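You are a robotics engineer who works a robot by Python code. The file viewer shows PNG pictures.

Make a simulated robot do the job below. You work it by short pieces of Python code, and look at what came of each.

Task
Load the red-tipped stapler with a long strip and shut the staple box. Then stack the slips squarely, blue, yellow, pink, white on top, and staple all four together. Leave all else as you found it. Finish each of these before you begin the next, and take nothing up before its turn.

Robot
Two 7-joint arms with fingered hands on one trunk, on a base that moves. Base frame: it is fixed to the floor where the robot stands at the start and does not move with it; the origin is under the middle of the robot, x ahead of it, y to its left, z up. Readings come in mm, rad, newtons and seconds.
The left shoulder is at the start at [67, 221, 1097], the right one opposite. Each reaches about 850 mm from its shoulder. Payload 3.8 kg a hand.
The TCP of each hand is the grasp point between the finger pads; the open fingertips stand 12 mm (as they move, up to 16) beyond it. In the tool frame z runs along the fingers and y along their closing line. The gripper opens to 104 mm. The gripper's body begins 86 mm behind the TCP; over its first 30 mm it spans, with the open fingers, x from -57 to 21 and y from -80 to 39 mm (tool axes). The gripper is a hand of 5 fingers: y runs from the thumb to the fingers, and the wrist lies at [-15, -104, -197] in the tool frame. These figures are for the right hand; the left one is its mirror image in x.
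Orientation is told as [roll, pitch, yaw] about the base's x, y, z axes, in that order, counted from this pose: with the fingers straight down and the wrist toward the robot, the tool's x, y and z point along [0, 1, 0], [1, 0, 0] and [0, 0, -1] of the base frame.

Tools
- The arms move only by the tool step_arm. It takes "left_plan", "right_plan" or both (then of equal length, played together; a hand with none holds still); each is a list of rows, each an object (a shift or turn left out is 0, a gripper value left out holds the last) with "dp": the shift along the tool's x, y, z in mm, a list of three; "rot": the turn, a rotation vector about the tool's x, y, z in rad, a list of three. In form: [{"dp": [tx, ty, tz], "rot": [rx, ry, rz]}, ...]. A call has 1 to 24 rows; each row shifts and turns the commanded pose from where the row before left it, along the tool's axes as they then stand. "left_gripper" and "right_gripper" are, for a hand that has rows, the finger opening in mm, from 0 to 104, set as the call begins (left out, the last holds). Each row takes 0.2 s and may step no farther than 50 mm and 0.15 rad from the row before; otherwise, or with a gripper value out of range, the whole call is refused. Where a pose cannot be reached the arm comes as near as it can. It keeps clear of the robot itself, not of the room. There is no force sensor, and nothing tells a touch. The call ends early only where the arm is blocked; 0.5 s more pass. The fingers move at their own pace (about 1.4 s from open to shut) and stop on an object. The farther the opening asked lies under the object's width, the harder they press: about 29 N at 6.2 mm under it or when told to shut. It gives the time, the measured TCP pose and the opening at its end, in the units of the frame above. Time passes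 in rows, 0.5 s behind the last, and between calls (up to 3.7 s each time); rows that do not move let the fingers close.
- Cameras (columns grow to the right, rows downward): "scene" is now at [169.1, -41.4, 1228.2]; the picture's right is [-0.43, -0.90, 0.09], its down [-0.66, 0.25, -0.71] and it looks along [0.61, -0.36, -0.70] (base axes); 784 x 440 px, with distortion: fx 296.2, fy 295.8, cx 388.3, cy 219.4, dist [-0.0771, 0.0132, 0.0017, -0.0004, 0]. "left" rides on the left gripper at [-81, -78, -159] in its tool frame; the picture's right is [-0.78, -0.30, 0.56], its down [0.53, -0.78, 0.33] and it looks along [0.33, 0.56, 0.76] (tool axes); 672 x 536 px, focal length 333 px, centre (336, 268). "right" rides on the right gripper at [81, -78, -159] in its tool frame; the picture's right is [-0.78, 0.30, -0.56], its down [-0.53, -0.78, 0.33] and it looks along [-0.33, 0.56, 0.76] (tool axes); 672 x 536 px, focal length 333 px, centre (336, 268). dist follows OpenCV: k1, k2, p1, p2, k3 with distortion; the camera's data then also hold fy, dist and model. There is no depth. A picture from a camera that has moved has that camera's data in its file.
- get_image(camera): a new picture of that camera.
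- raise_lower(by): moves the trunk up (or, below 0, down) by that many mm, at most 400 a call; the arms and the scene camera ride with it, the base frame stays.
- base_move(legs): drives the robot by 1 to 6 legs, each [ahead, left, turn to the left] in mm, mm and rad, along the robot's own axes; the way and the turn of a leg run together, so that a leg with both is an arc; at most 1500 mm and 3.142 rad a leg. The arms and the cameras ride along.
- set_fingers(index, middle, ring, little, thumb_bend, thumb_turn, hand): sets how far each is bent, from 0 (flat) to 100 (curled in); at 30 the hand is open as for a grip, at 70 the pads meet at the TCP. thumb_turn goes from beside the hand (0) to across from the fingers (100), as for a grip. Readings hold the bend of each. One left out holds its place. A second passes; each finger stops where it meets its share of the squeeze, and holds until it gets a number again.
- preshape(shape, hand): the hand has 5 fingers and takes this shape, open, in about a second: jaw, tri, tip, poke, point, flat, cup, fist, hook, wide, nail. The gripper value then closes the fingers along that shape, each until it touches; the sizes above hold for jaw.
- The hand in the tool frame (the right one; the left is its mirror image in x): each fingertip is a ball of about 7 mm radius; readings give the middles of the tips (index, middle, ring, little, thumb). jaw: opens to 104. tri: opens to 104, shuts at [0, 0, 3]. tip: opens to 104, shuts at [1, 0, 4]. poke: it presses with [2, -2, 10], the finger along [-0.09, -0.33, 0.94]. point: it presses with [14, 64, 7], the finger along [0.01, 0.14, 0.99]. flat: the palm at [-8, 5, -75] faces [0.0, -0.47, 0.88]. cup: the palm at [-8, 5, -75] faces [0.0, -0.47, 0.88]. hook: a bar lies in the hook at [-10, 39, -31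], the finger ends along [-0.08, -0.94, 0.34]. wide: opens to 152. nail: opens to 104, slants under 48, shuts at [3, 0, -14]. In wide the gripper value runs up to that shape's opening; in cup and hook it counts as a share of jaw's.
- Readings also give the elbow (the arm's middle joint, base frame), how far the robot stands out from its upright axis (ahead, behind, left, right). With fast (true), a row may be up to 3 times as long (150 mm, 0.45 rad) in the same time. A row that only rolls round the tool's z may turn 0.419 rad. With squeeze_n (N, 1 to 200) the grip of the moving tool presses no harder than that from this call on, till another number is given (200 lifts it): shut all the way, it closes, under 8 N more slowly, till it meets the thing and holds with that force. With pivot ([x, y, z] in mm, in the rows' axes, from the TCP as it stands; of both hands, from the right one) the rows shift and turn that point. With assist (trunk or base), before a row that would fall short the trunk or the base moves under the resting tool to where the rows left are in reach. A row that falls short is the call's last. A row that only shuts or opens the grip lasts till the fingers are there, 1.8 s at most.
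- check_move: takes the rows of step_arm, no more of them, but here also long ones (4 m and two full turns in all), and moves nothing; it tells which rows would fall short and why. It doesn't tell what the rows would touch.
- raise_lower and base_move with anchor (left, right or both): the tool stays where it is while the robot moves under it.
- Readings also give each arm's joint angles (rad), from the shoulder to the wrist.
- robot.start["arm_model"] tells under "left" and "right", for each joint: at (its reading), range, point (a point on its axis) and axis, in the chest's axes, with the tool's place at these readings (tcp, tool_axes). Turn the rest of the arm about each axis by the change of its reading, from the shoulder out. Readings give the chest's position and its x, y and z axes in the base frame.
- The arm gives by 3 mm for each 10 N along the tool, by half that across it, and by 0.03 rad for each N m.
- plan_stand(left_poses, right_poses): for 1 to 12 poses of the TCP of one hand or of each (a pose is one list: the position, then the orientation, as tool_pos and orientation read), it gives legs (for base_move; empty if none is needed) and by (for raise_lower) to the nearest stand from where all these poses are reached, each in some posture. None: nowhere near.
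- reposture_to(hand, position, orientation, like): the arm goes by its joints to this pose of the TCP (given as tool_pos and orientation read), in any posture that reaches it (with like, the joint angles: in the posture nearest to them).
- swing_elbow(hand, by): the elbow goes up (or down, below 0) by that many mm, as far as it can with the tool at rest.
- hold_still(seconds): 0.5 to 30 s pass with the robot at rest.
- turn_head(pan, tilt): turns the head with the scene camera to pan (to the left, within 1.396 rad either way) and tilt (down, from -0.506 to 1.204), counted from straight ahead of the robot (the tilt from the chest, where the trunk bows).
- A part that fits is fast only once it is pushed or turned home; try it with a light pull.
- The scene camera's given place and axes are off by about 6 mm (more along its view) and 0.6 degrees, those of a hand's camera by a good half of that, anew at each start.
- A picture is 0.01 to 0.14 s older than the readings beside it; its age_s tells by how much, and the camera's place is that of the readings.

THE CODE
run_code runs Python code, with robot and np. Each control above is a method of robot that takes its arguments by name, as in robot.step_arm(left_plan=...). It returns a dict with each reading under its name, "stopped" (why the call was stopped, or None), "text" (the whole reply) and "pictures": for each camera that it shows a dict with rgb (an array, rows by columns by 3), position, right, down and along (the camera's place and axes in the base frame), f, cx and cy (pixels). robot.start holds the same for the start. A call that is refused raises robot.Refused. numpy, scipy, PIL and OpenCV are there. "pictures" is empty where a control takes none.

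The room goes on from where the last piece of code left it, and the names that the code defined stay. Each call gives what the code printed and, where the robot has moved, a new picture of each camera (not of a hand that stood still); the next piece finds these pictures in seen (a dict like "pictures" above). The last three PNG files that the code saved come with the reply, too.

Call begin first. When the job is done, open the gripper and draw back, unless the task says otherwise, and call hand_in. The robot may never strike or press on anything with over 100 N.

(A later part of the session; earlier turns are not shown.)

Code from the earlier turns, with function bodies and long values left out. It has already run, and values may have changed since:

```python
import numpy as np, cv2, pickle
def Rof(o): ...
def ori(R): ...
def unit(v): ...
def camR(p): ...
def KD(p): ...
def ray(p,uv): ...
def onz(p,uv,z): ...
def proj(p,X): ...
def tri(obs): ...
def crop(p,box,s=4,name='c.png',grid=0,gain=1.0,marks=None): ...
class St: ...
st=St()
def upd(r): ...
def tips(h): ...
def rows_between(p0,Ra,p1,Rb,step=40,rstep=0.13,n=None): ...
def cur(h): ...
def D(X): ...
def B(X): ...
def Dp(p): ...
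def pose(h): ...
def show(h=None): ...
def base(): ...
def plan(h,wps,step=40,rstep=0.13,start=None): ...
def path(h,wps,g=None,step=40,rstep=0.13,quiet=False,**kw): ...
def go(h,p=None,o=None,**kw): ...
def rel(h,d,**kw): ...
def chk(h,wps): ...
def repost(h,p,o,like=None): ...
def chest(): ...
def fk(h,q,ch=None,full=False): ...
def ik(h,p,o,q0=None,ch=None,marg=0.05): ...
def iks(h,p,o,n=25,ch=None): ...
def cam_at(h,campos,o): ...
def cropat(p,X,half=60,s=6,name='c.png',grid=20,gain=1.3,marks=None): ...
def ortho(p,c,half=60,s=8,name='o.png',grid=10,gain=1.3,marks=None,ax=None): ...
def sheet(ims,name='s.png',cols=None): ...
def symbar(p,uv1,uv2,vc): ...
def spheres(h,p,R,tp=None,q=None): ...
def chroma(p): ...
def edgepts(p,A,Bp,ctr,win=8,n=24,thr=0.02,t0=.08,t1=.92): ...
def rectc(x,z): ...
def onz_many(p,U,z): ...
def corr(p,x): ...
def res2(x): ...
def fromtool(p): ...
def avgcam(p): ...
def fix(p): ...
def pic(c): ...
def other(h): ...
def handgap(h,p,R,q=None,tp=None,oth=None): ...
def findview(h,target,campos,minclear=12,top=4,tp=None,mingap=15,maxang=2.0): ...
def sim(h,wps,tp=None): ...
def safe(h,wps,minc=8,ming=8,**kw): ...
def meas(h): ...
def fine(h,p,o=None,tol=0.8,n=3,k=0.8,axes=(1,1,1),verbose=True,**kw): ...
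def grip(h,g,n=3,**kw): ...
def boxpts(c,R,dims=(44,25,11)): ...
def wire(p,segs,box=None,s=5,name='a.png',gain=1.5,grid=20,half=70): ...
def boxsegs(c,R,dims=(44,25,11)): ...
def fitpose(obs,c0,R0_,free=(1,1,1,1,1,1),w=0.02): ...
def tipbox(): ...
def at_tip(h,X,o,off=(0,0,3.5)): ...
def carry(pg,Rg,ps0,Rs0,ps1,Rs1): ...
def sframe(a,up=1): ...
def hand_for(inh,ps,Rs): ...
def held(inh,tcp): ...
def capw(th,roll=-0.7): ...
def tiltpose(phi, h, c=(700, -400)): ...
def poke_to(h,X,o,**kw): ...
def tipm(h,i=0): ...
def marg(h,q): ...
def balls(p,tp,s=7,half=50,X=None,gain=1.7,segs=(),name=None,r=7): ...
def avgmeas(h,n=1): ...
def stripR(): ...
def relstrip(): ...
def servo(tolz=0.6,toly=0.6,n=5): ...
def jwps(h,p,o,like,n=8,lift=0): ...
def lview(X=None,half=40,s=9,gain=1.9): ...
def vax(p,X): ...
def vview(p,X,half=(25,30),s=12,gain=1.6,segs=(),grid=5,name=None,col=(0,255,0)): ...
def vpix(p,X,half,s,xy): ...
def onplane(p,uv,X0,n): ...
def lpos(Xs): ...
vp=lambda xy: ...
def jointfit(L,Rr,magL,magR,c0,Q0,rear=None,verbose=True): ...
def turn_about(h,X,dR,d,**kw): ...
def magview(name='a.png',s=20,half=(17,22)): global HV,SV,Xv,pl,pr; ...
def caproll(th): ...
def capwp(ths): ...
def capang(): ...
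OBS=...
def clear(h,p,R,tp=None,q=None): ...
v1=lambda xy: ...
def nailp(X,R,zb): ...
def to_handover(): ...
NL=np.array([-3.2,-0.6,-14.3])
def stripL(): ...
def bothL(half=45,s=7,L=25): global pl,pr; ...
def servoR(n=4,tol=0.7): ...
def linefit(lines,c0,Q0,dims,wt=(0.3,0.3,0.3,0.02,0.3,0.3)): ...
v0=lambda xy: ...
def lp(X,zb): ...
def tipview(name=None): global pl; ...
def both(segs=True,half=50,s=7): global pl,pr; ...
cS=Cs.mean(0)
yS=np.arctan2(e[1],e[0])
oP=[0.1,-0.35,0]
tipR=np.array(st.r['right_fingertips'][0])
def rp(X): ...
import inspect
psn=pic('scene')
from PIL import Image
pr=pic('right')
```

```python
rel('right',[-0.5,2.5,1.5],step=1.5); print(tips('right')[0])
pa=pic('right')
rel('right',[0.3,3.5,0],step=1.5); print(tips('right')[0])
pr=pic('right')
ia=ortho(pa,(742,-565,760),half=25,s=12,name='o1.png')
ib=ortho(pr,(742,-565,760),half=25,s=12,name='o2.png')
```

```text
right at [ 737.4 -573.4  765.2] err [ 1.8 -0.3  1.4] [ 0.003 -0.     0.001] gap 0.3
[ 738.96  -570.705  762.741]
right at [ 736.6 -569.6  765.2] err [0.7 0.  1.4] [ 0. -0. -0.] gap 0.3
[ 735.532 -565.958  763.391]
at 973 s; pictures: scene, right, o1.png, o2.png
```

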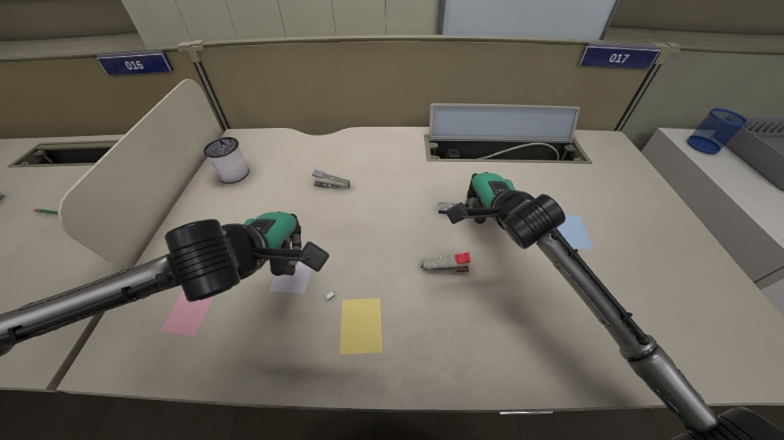

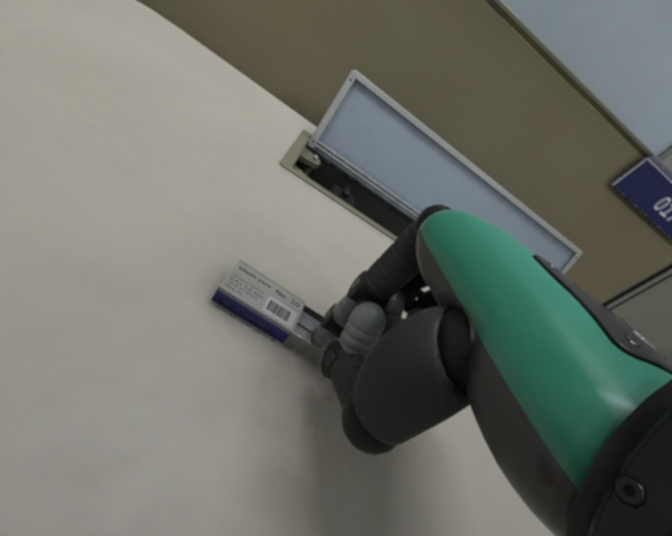

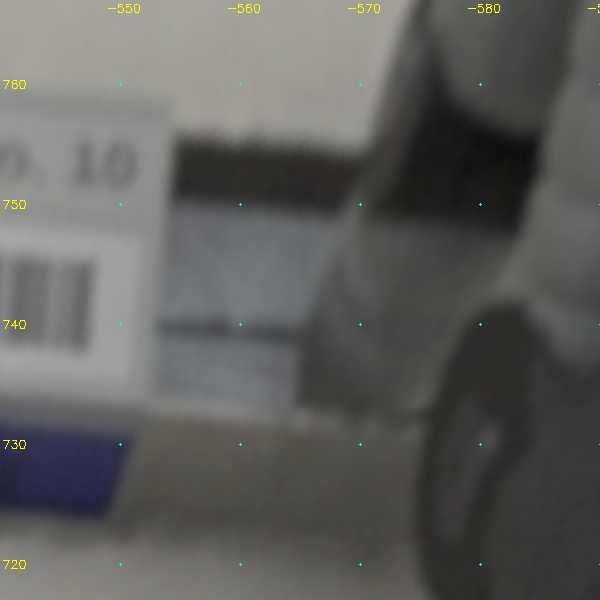

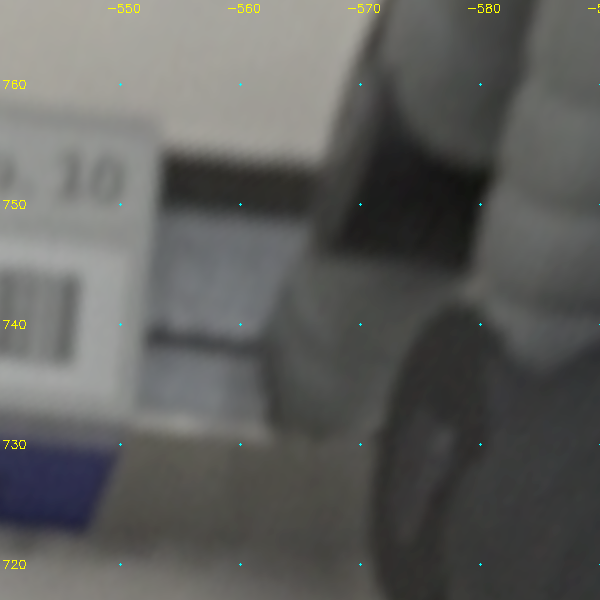

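```python
rel('right',[1.5,0,8],step=3); rel('right',[0,-25,15],step=10)
pr=pic('right')
ib=ortho(pr,(742,-565,760),half=30,s=12,name='o2.png')
```

```text
right at [ 739.7 -569.   772.5] err [2.3 0.6 0.7] [ 0. -0. -0.] gap 0.3
right at [ 739.4 -594.   787.7] err [2.  0.6 0.9] [ 0.003 -0.002  0.001] gap 0.3
at 975 s; pictures: scene, right, o2.png
```

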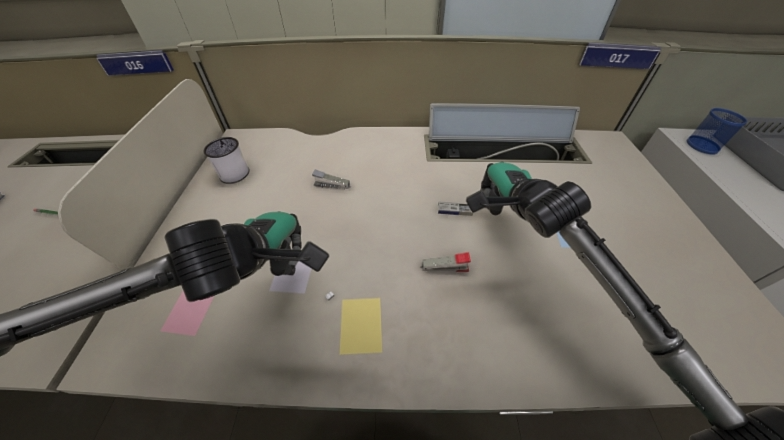

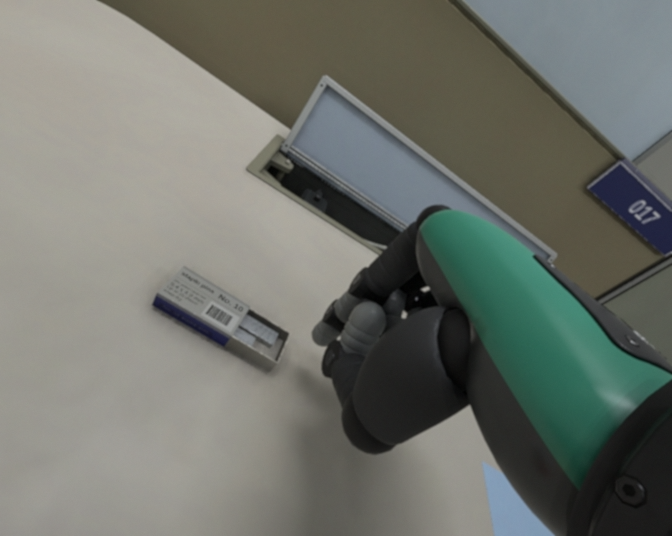

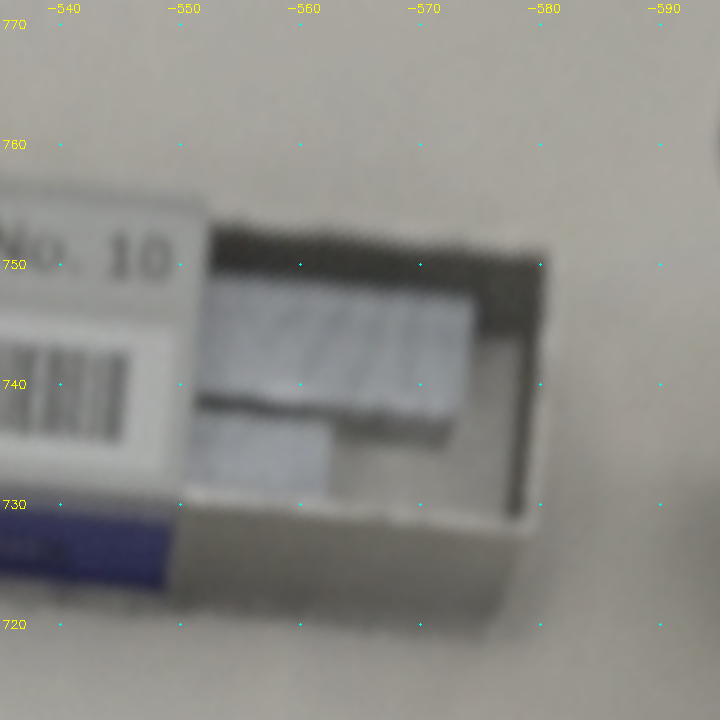

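```python
go('right',[738,-590,830],[0.2,-0.1,0],step=25)
upd(robot.preshape(shape='nail',hand='right'))
def tt(h):
    p,R=pose(h); return ((tips(h)-p)@R).round(1)
for g in (22,36):
    grip('right',g,n=4,squeeze_n=200)
    print(g, tt('right')[[0,4]], tt('right')[1:4])
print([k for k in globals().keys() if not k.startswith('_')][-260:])
```

```text
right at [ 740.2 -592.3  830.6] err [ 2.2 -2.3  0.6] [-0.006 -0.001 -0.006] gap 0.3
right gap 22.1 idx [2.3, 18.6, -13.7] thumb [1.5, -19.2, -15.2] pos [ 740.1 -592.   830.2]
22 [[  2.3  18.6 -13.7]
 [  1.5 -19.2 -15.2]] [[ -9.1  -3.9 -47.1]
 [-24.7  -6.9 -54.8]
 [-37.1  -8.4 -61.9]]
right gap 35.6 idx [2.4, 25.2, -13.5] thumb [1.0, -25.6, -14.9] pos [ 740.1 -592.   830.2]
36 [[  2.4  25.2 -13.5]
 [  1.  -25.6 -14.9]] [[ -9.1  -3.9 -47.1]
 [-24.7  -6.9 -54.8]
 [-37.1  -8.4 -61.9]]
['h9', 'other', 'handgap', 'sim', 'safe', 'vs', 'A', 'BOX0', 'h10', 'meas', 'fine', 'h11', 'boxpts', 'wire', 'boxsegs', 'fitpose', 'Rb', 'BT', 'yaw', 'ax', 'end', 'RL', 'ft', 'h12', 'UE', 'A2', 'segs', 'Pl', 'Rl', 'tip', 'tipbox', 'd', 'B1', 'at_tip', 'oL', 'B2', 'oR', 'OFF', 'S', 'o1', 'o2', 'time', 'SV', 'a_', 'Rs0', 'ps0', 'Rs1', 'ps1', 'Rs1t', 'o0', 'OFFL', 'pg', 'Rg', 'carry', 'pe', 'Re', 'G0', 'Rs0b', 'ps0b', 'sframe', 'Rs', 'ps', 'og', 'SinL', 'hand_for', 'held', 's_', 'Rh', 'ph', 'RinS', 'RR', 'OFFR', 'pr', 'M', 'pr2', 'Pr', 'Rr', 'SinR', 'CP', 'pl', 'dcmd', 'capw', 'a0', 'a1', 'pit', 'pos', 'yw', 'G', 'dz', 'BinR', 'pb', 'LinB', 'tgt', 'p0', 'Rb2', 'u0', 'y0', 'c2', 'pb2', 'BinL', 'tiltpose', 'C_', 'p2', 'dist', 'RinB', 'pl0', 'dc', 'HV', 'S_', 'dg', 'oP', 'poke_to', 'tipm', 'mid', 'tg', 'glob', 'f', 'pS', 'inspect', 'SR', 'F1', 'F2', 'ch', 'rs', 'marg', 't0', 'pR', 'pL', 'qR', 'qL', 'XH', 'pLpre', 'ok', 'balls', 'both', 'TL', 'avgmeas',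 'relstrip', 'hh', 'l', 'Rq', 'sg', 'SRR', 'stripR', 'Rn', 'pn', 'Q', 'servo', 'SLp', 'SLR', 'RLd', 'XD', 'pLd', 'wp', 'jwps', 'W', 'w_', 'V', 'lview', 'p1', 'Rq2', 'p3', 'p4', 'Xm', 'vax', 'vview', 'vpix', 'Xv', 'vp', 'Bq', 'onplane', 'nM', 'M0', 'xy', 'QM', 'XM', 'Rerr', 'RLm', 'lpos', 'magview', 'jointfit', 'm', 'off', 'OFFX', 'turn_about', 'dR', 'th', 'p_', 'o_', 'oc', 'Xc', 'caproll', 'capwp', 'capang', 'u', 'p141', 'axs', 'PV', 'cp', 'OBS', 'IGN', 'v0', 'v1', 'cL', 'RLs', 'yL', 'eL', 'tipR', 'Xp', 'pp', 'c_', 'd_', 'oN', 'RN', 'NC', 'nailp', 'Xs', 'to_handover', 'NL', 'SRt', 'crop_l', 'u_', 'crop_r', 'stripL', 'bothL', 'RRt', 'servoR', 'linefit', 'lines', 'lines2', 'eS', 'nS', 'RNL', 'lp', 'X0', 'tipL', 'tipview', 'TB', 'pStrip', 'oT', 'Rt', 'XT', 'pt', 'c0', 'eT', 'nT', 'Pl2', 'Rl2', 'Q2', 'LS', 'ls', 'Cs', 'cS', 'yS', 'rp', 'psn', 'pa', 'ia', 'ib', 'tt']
at 982 s; pictures: scene, right
```

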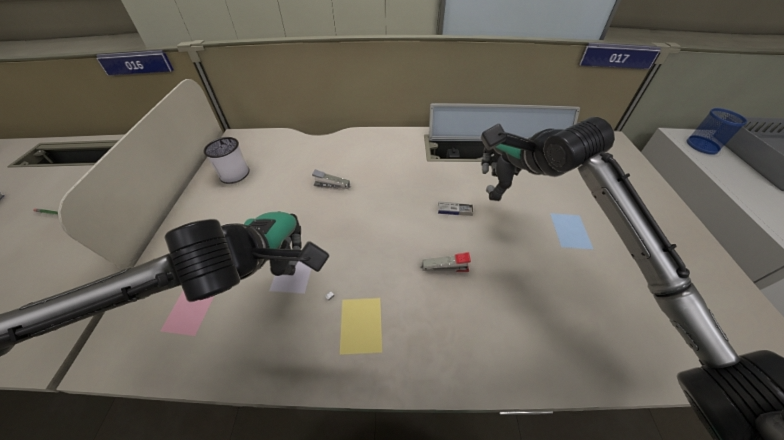

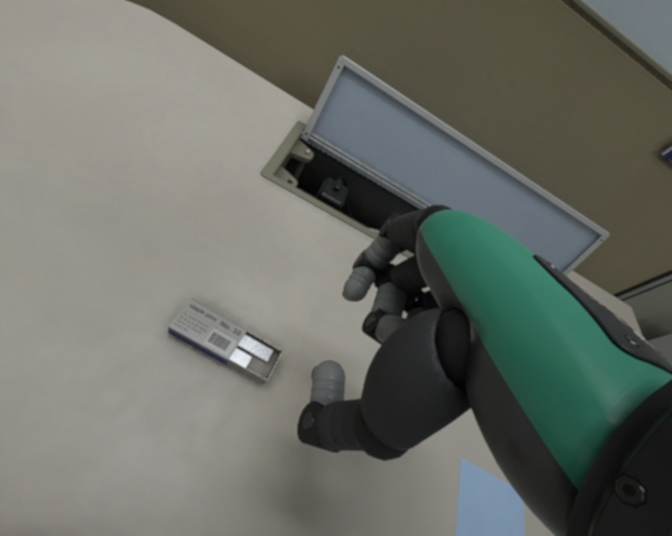

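```python
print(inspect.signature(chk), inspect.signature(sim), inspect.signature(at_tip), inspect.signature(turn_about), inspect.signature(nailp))
from scipy.spatial.transform import Rotation as Rot
def Rz(a): return Rot.from_rotvec([0,0,a]).as_matrix()
def Rx(a): return Rot.from_rotvec([a,0,0]).as_matrix()
def Ry(a): return Rot.from_rotvec([0,a,0]).as_matrix()
NCb=np.array([1.8,-0.3,-14.4])
Rg=Rz(-0.097-0.02)@Rof([0,0.0,0]); Xb=np.array([745.4,-537,757.2])
pg=Xb-Rg@NCb
print(pg, ori(Rg))
Rt_=Rz(-0.117)@Rx(-0.72)@Rof([0,0,0]); pt_=Xb+[0,0,32]-Rt_@NCb
print(pt_,ori(Rt_))
print(sim('right',[(pg+[0,0,25],ori(Rg)),(pg,ori(Rg)),(pg+[0,0,32],ori(Rg)),(pt_,ori(Rt_))]))
```

```text
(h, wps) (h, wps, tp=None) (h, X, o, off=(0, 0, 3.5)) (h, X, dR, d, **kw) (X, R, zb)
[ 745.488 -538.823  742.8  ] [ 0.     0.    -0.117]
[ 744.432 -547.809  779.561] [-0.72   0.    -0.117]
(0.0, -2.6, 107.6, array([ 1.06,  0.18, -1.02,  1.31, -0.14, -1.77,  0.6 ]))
at 982 s; pictures: none, as the robot has not moved
```

```python
go('right',pg+[0,0,45],ori(Rg),step=25)
fine('right',pg+[0,0,18],ori(Rg),tol=0.7,n=3)
print(tips('right')[[0,4]])
pr=pic('right')
T=tips('right')
ib=ortho(pr,(745,-545,760),half=45,s=9,name='o2.png',marks=[np.r_[T[0][:2],760],np.r_[T[4][:2],760]])
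```

```text
right at [ 748.9 -539.2  787.5] err [ 3.4 -0.3 -0.3] [-0.003 -0.002 -0.006] gap 35.6
right at [ 748.2 -541.1  761. ] err [ 2.7 -2.3  0.2] [-0.005 -0.001 -0.004] gap 35.6
right at [ 746.4 -540.4  761.9] err [ 3.  -2.9  1.5] [-0.003 -0.004 -0.004] gap 35.6
right fine [ 745.2 -537.9  760.7] err [-0.3  1.  -0.1] [-0.004 -0.002 -0.004] it 3 cmd [ 743.1 -538.1  760.4]
[[ 770.614 -538.088  773.343]
 [ 720.015 -533.341  774.646]]
at 985 s; pictures: scene, right, o2.png
```

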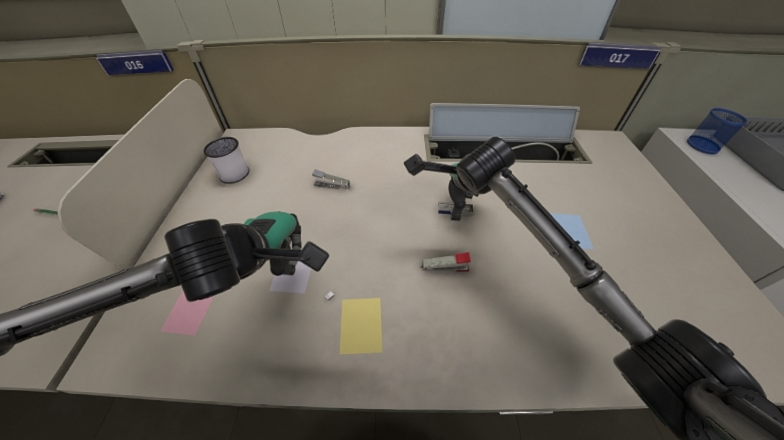

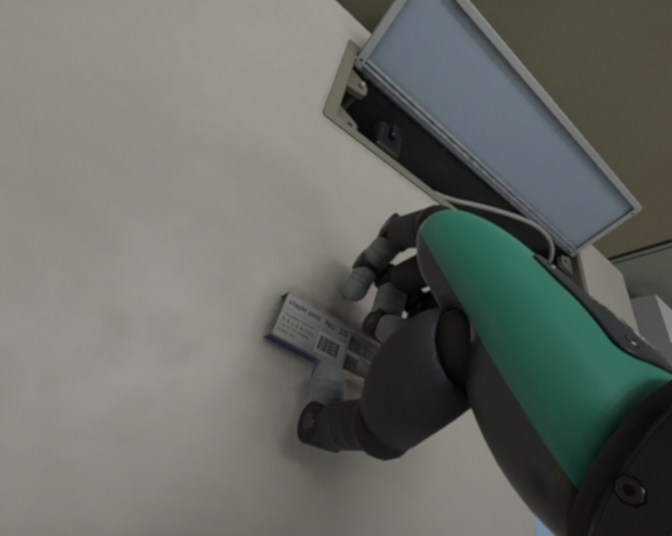

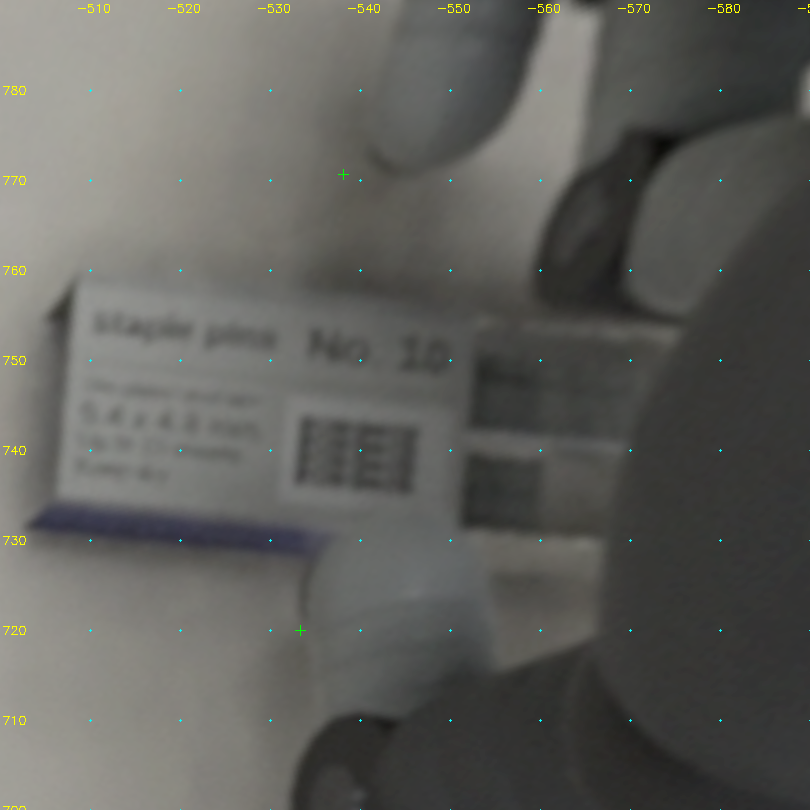

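```python
rel('right',[-0.5,0,-10],step=5); rel('right',[0,0,-6.6],step=3)
print(tips('right')[[0,4]])
grip('right',0,n=6,squeeze_n=5)
print(tips('right')[[0,4]])
rel('right',[0,0,12],step=4)
pr=pic('right'); cropat(pr,(745,-540,770),half=110,s=4,name='c.png',grid=0)
```

```text
right at [ 744.8 -539.1  751.3] err [ 2.2 -1.   0.9] [-0.003 -0.002 -0.004] gap 35.6
right at [ 744.6 -539.6  743.7] err [ 2.  -1.4 -0.1] [-0.003 -0.002 -0.004] gap 35.6
[[ 769.889 -540.167  757.243]
 [ 719.29  -535.421  758.546]]
right gap 19.0 idx [3.0, 16.4, -12.4] thumb [3.1, -18.4, -14.9] pos [ 744.7 -539.7  744.1]
[[ 761.295 -538.637  756.524]
 [ 726.758 -534.329  758.954]]
right at [ 744.4 -537.9  756.3] err [1.7 0.2 0.5] [-0.003 -0.004 -0.004] gap 19.0
at 991 s; pictures: scene, right, c.png
```

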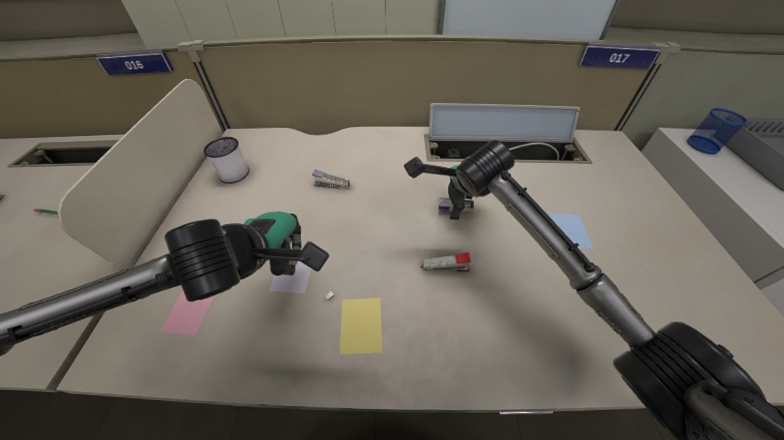

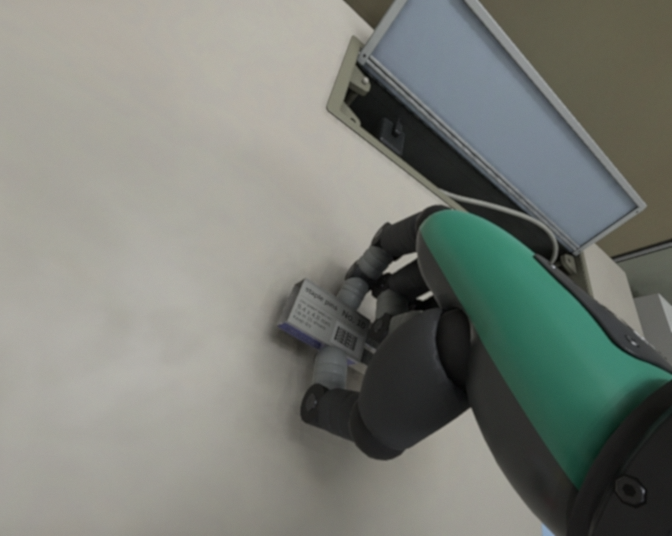

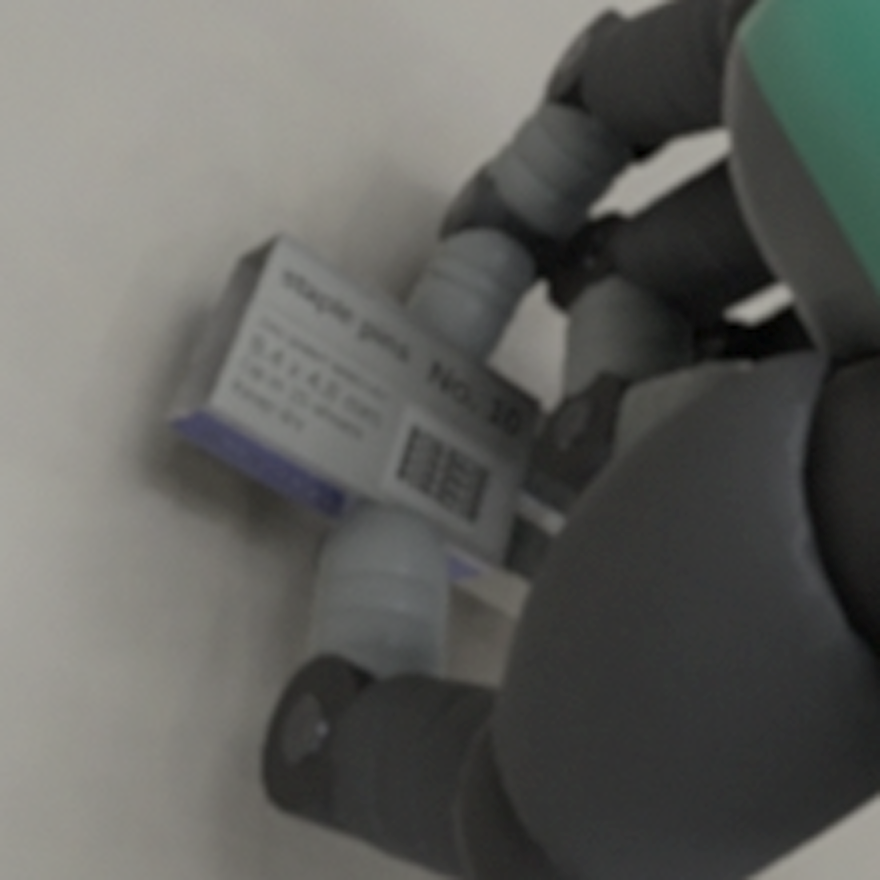

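```python
pc,Rc=cur('right')
rel('right',[0,0,16],step=6)
pc,Rc=cur('right'); Xc_=pc+Rc@NCb
wps=[]
for a in np.linspace(0,-0.72,7)[1:]:
    R_=Rz(-0.117)@Rx(a)@Rz(0.117)@Rc
    wps.append((Xc_-R_@NCb,ori(R_)))
path('right',wps)
psn=pic('scene'); pr=pic('right')
cropat(psn,(745,-545,785),half=40,s=10,name='c2.png',grid=0)
cropat(pr,(745,-540,785),half=110,s=4,name='c.png',grid=0)
```

```text
right at [ 745.4 -537.5  773.7] err [2.8 0.6 1.9] [-0.003 -0.004 -0.006] gap 19.0
right at [ 744.9 -546.1  776.7] err [3.4 1.  0.2] [-0.002 -0.006 -0.006] gap 19.0
at 993 s; pictures: scene, right, c2.png, c.png
```

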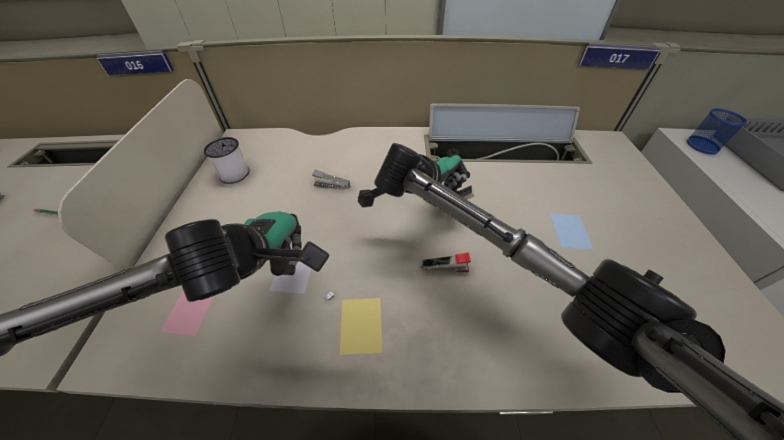

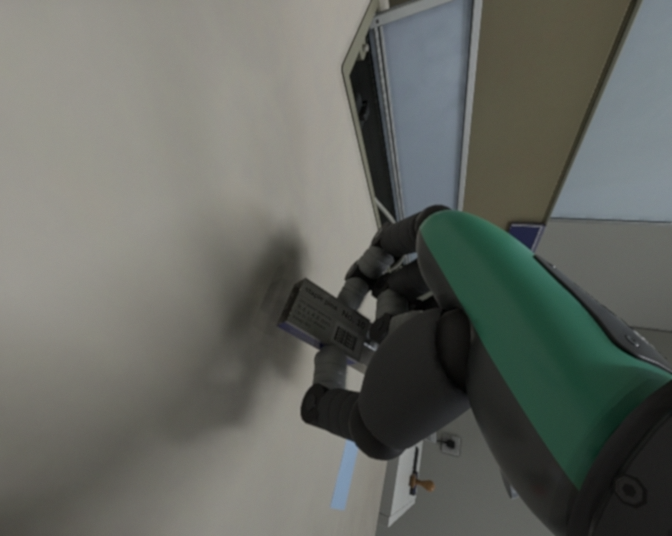

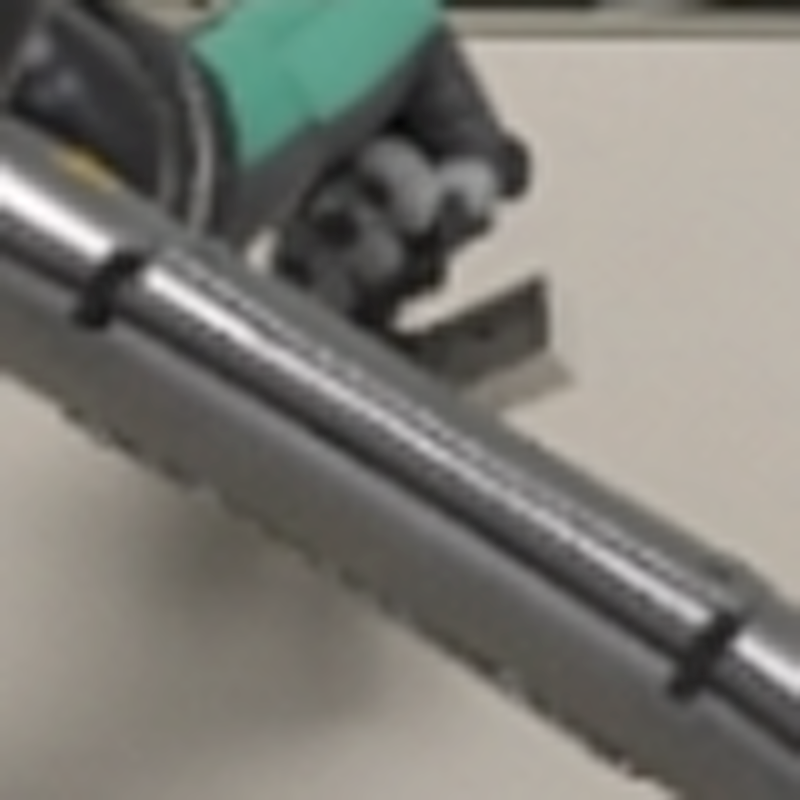

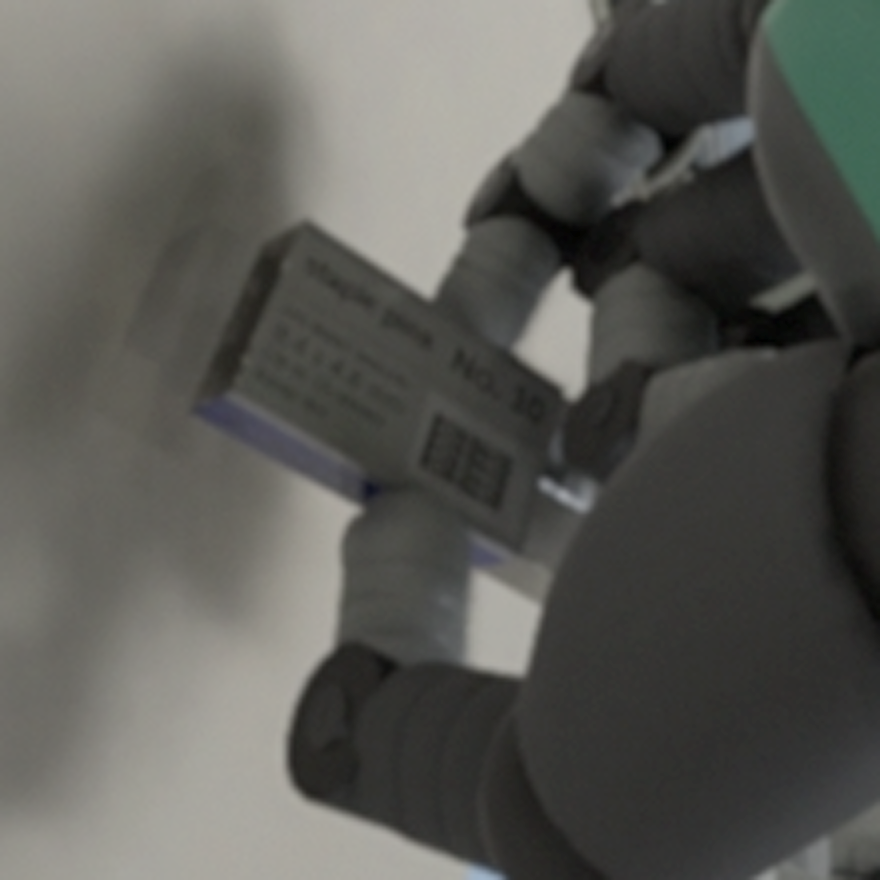

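```python
path('right',wps[::-1][1:]+[(pc,ori(Rc))])
print(sim('right',[(pc+[-40,100,0],ori(Rc)),(pc+[-40,100,-28],ori(Rc))]))
rel('right',[-40,100,0],step=25)
rel('right',[0,0,-22],step=8)
p_,R_=pose('right'); print(p_)
rel('right',[0,0,744.3-p_[2]],step=2.5)
print(tips('right')[[0,4]])
grip('right',36,n=4)
rel('right',[0,0,30],step=8)
go('right',cur('right')[0]+[-5,-45,30],[0.2,-0.15,-0.05],step=20)
pr=pic('right'); ortho(pr,(703,-445,760),half=50,s=9,name='o2.png')
```

```text
right at [ 744.  -538.7  771.2] err [ 1.4 -0.5 -0.6] [ 0.003 -0.005 -0.003] gap 19.0
(0.0, -2.7, 66.0, array([ 0.78,  0.21, -0.8 ,  1.63,  0.05, -1.49,  0.91]))
right at [ 703.9 -436.7  773.3] err [1.3 1.4 1.5] [-0.001 -0.005 -0.003] gap 19.0
right at [ 705.5 -437.6  749.5] err [ 2.9  0.5 -0.3] [ 0.001 -0.005 -0.003] gap 19.0
[ 705.522 -437.619  749.5  ]
right at [ 704.4 -437.1  744.6] err [1.8 1.  0. ] [ 0.001 -0.005 -0.003] gap 19.0
[[ 721.006 -436.086  757.088]
 [ 686.455 -431.824  759.414]]
right gap 36.4 idx [2.8, 26.1, -13.8] thumb [1.9, -26.4, -14.5] pos [ 704.4 -437.1  744.7]
right at [ 705.4 -439.   776.7] err [ 2.8 -0.9  2.1] [ 0.001 -0.007 -0.004] gap 36.4
right at [ 698.4 -483.9  804.2] err [ 0.8 -0.8 -0.4] [-0.002  0.     0.001] gap 36.4
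at 1003 s; pictures: scene, right, o2.png
```

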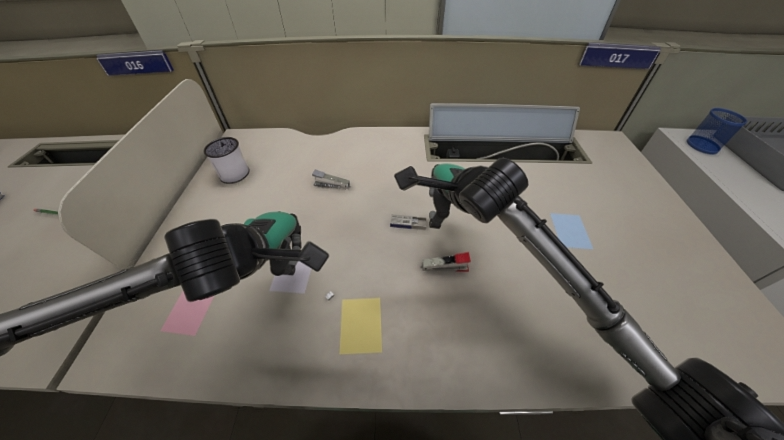

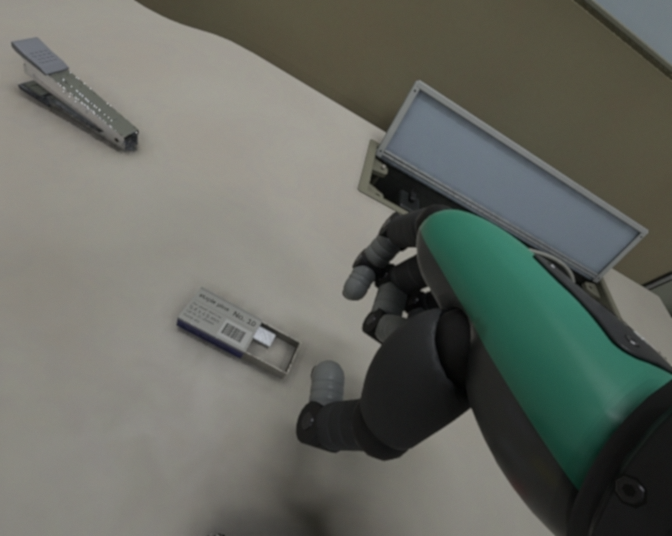

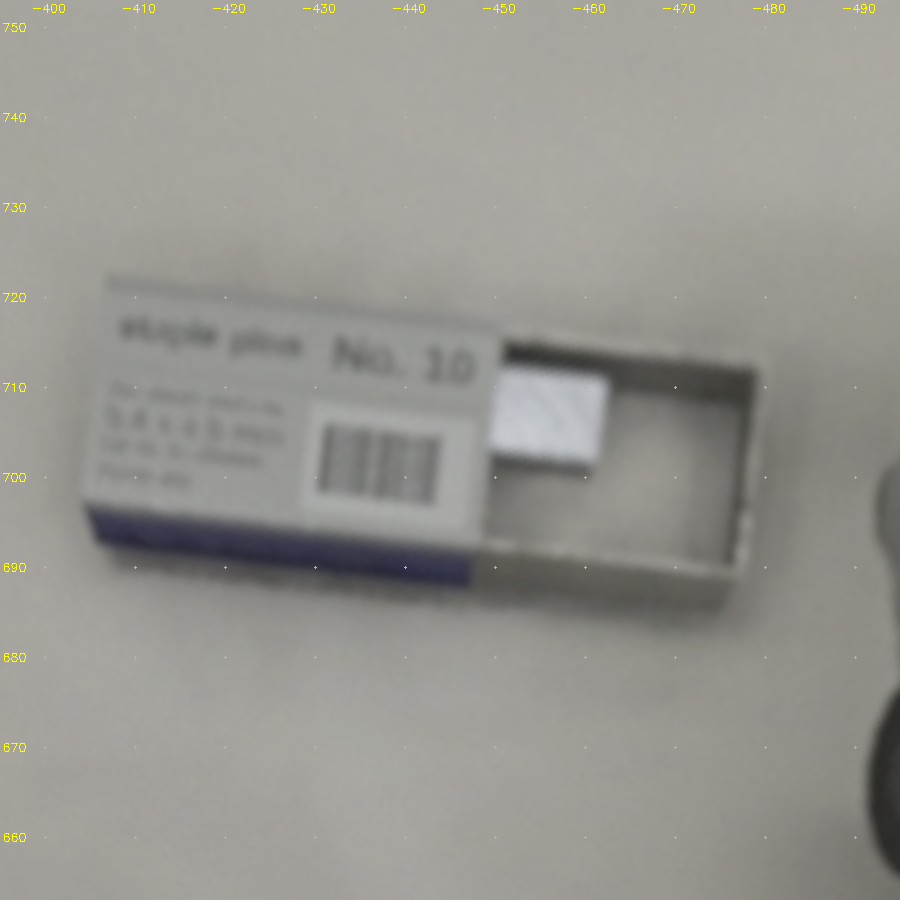

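```python
OBS['box']=((688,-480,750),(723,-403,762))
safe('right',[(np.array([690,-560,860.]),[0.2,-0.2,0]),(np.array([680,-740,880.]),[0.2,-0.2,0])])
yg=yS+np.pi/2
Rg=Rz(yg)@Rof([0.012,-0.03,0]); pg=np.array([cS[0],cS[1],757.3])-Rg@NL
print(sim('left',[(pg+[0,0,45],ori(Rg)),(pg,ori(Rg))]))
grip('left',15,n=3,squeeze_n=200)
safe('left',[(pg+[0,0,50],ori(Rg))])
fine('left',pg+[0,0,16],ori(Rg),tol=0.7,n=3)
pl=pic('left'); T=tips('left'); print(T[[0,4]])
ortho(pl,(cS[0],cS[1],754.3),half=25,s=16,name='o2.png',grid=5,marks=[np.r_[T[0][:2],754.3],np.r_[T[4][:2],754.3],np.r_[cS[:2],754.3]])
```

```text
right at [ 681.9 -739.3  881.8] err [1.9 0.7 1.8] [ 0.002 -0.003  0.   ] gap 36.4
(0.1, -2.3, 229.3, array([ 1.46,  0.59, -1.8 ,  2.14,  0.7 , -1.9 ,  2.4 ]))
left gap 14.7 idx [-4.0, 15.5, -14.3] thumb [-2.7, -14.9, -14.8] pos [ 582.1 -245.   800.5]
left at [ 536.9 -295.8  792.5] err [-0.5  1.6 -0.6] [-0.01  -0.002  0.003] gap 14.7
left fine [ 537.5 -296.7  759.7] err [0.  0.6 0.6] [-0.012  0.     0.   ] it 1 cmd [ 538.1 -297.1  758.8]
[[ 550.322 -287.587  775.121]
 [ 528.823 -309.125  774.958]]
at 1010 s; pictures: scene, right, left, o2.png
```

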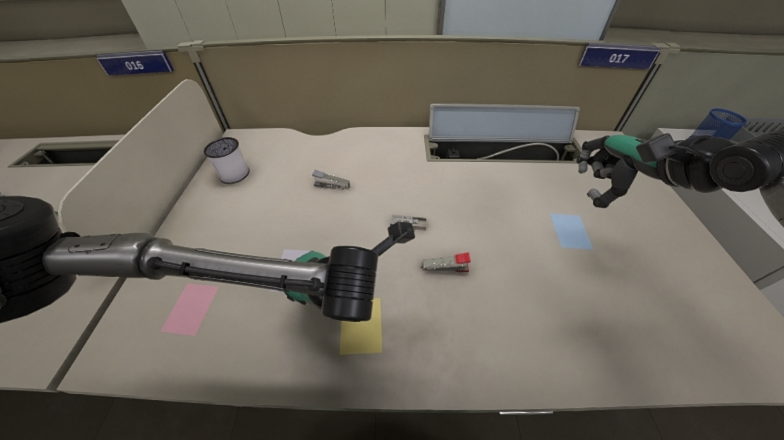

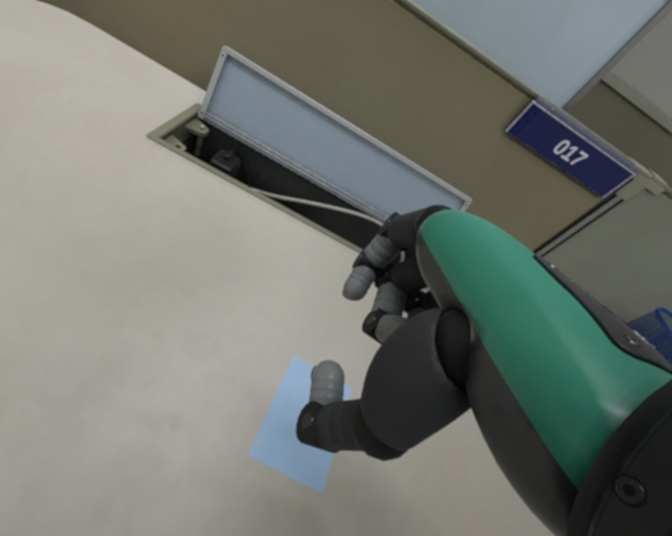

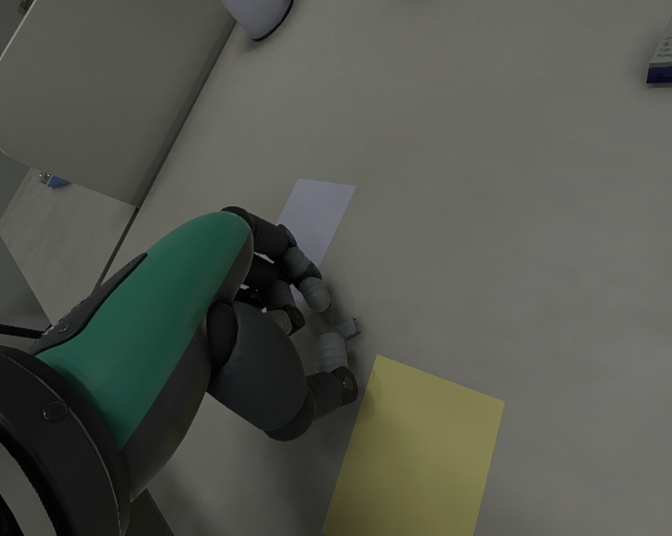

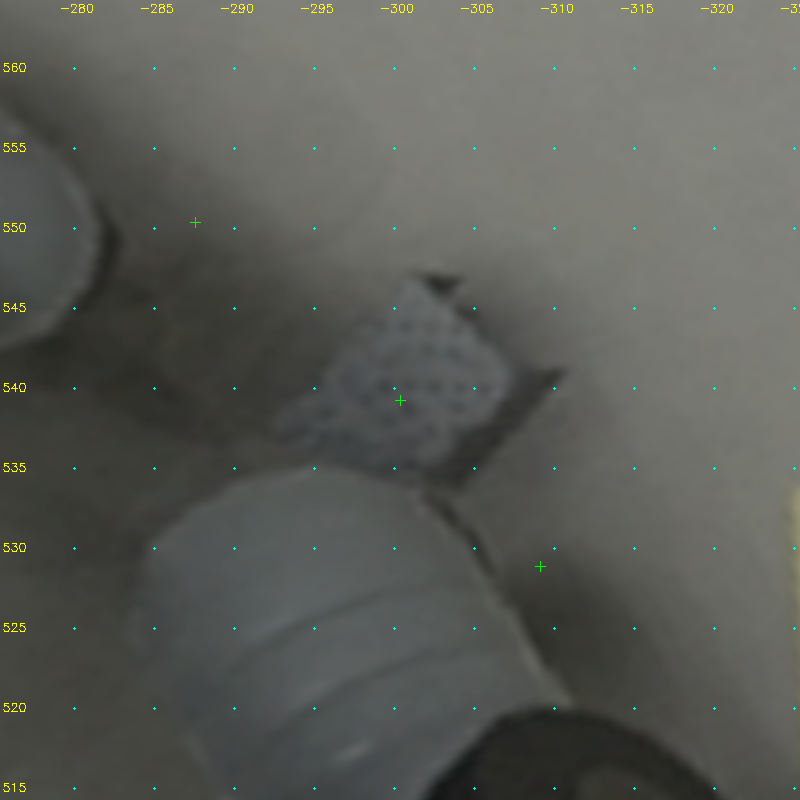

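```python
pg2=pg+[0.3,-0.7,0]
Rd=Rz(-0.115)@Rof([0.012,-0.03,0])
PT=np.array([-3,-2,-7.3])
pd=np.array([697.8,-467.6,761.3])-Rd@PT
print(pd, sim('left',[(pg2,ori(Rg)),(pg2+[0,0,25],ori(Rg)),(pd+[0,0,14],ori(Rd)),(pd,ori(Rd))]))
fine('left',pg2+[0,0,3.5],ori(Rg),tol=0.6,n=3)
rel('left',[0,0,-4.8],step=2.4)
print(tips('left')[[0,4]])
grip('left',0,n=1,squeeze_n=3)
t0=st.r['time'] if 'time' in st.r else None
rel('left',[0,0,22],step=7.5)
pl=pic('left'); cropat(pl,pose('left')[0]+[0,0,8],half=40,s=8,name='c.png',grid=0,gain=1.8)
print(st.r.keys())
```

```text
[ 700.357 -464.787  754.1  ] (1664.1, -1.5, 620.3, array([ 0.1 ,  0.39, -2.48,  0.06,  2.83, -1.31,  0.68]))
left at [ -54.6  632.3 -728.2] err [ -592.3   930.4 -1474.7] [-2.616 -1.724 -0.051] gap 14.7
left at [ -199.8   868.5 -1093.6] err [-1210.8  1911.8 -3019.6] [-2.616 -1.724 -0.051] gap 14.7
left at [ -199.6   869.4 -1097.5] err [-1800.3  2846.2 -4495.6] [-2.616 -1.733 -0.046] gap 14.7
left at [ -198.5   868.  -1099.2] err [-2388.9  3778.3 -5972.3] [-2.616 -1.733 -0.049] gap 14.7
left fine [ -198.1   868.5 -1099.4] err [ -735.9  1166.6 -1846. ] [-2.616 -1.733 -0.048] it 3 cmd [ 2190.4 -2910.3  4873.1]
left at [ -199.9   869.3 -1094.3] err [-2390.3  3779.6 -5962.6] [-2.615 -1.733 -0.049] gap 14.7
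[[ -186.804   878.591 -1108.507]
 [ -215.009   867.175 -1109.018]]
left gap 0.0 idx [-4.3, 3.9, -14.2] thumb [-2.9, -8.3, -16.0] pos [ -200.2   869.4 -1094.5]
left at [ -199.9   866.5 -1105.9] err [-2390.2  3776.9 -5996.2] [2.611 1.742 0.045] gap 0.0
dict_keys(['stopped', 'text', 'time', 'left_tool_pos', 'left_orientation', 'left_finger_gap', 'left_shape', 'left_bend', 'left_fingertips', 'left_joint angles', 'left_elbow', 'left hand out of reach, approached as far as the arm can', 'right_tool_pos', 'right_orientation', 'right_finger_gap', 'right_shape', 'right_bend', 'right_fingertips', 'right_joint angles', 'right_elbow', "left joints allow a turn about the tool's z of", 'trunk travel left (down, up)', 'robot x, y, heading', 'stands out', 'chest position', 'chest axes', 'head pan, tilt', 'pictures'])
at 1021 s; pictures: scene, left, c.png
```

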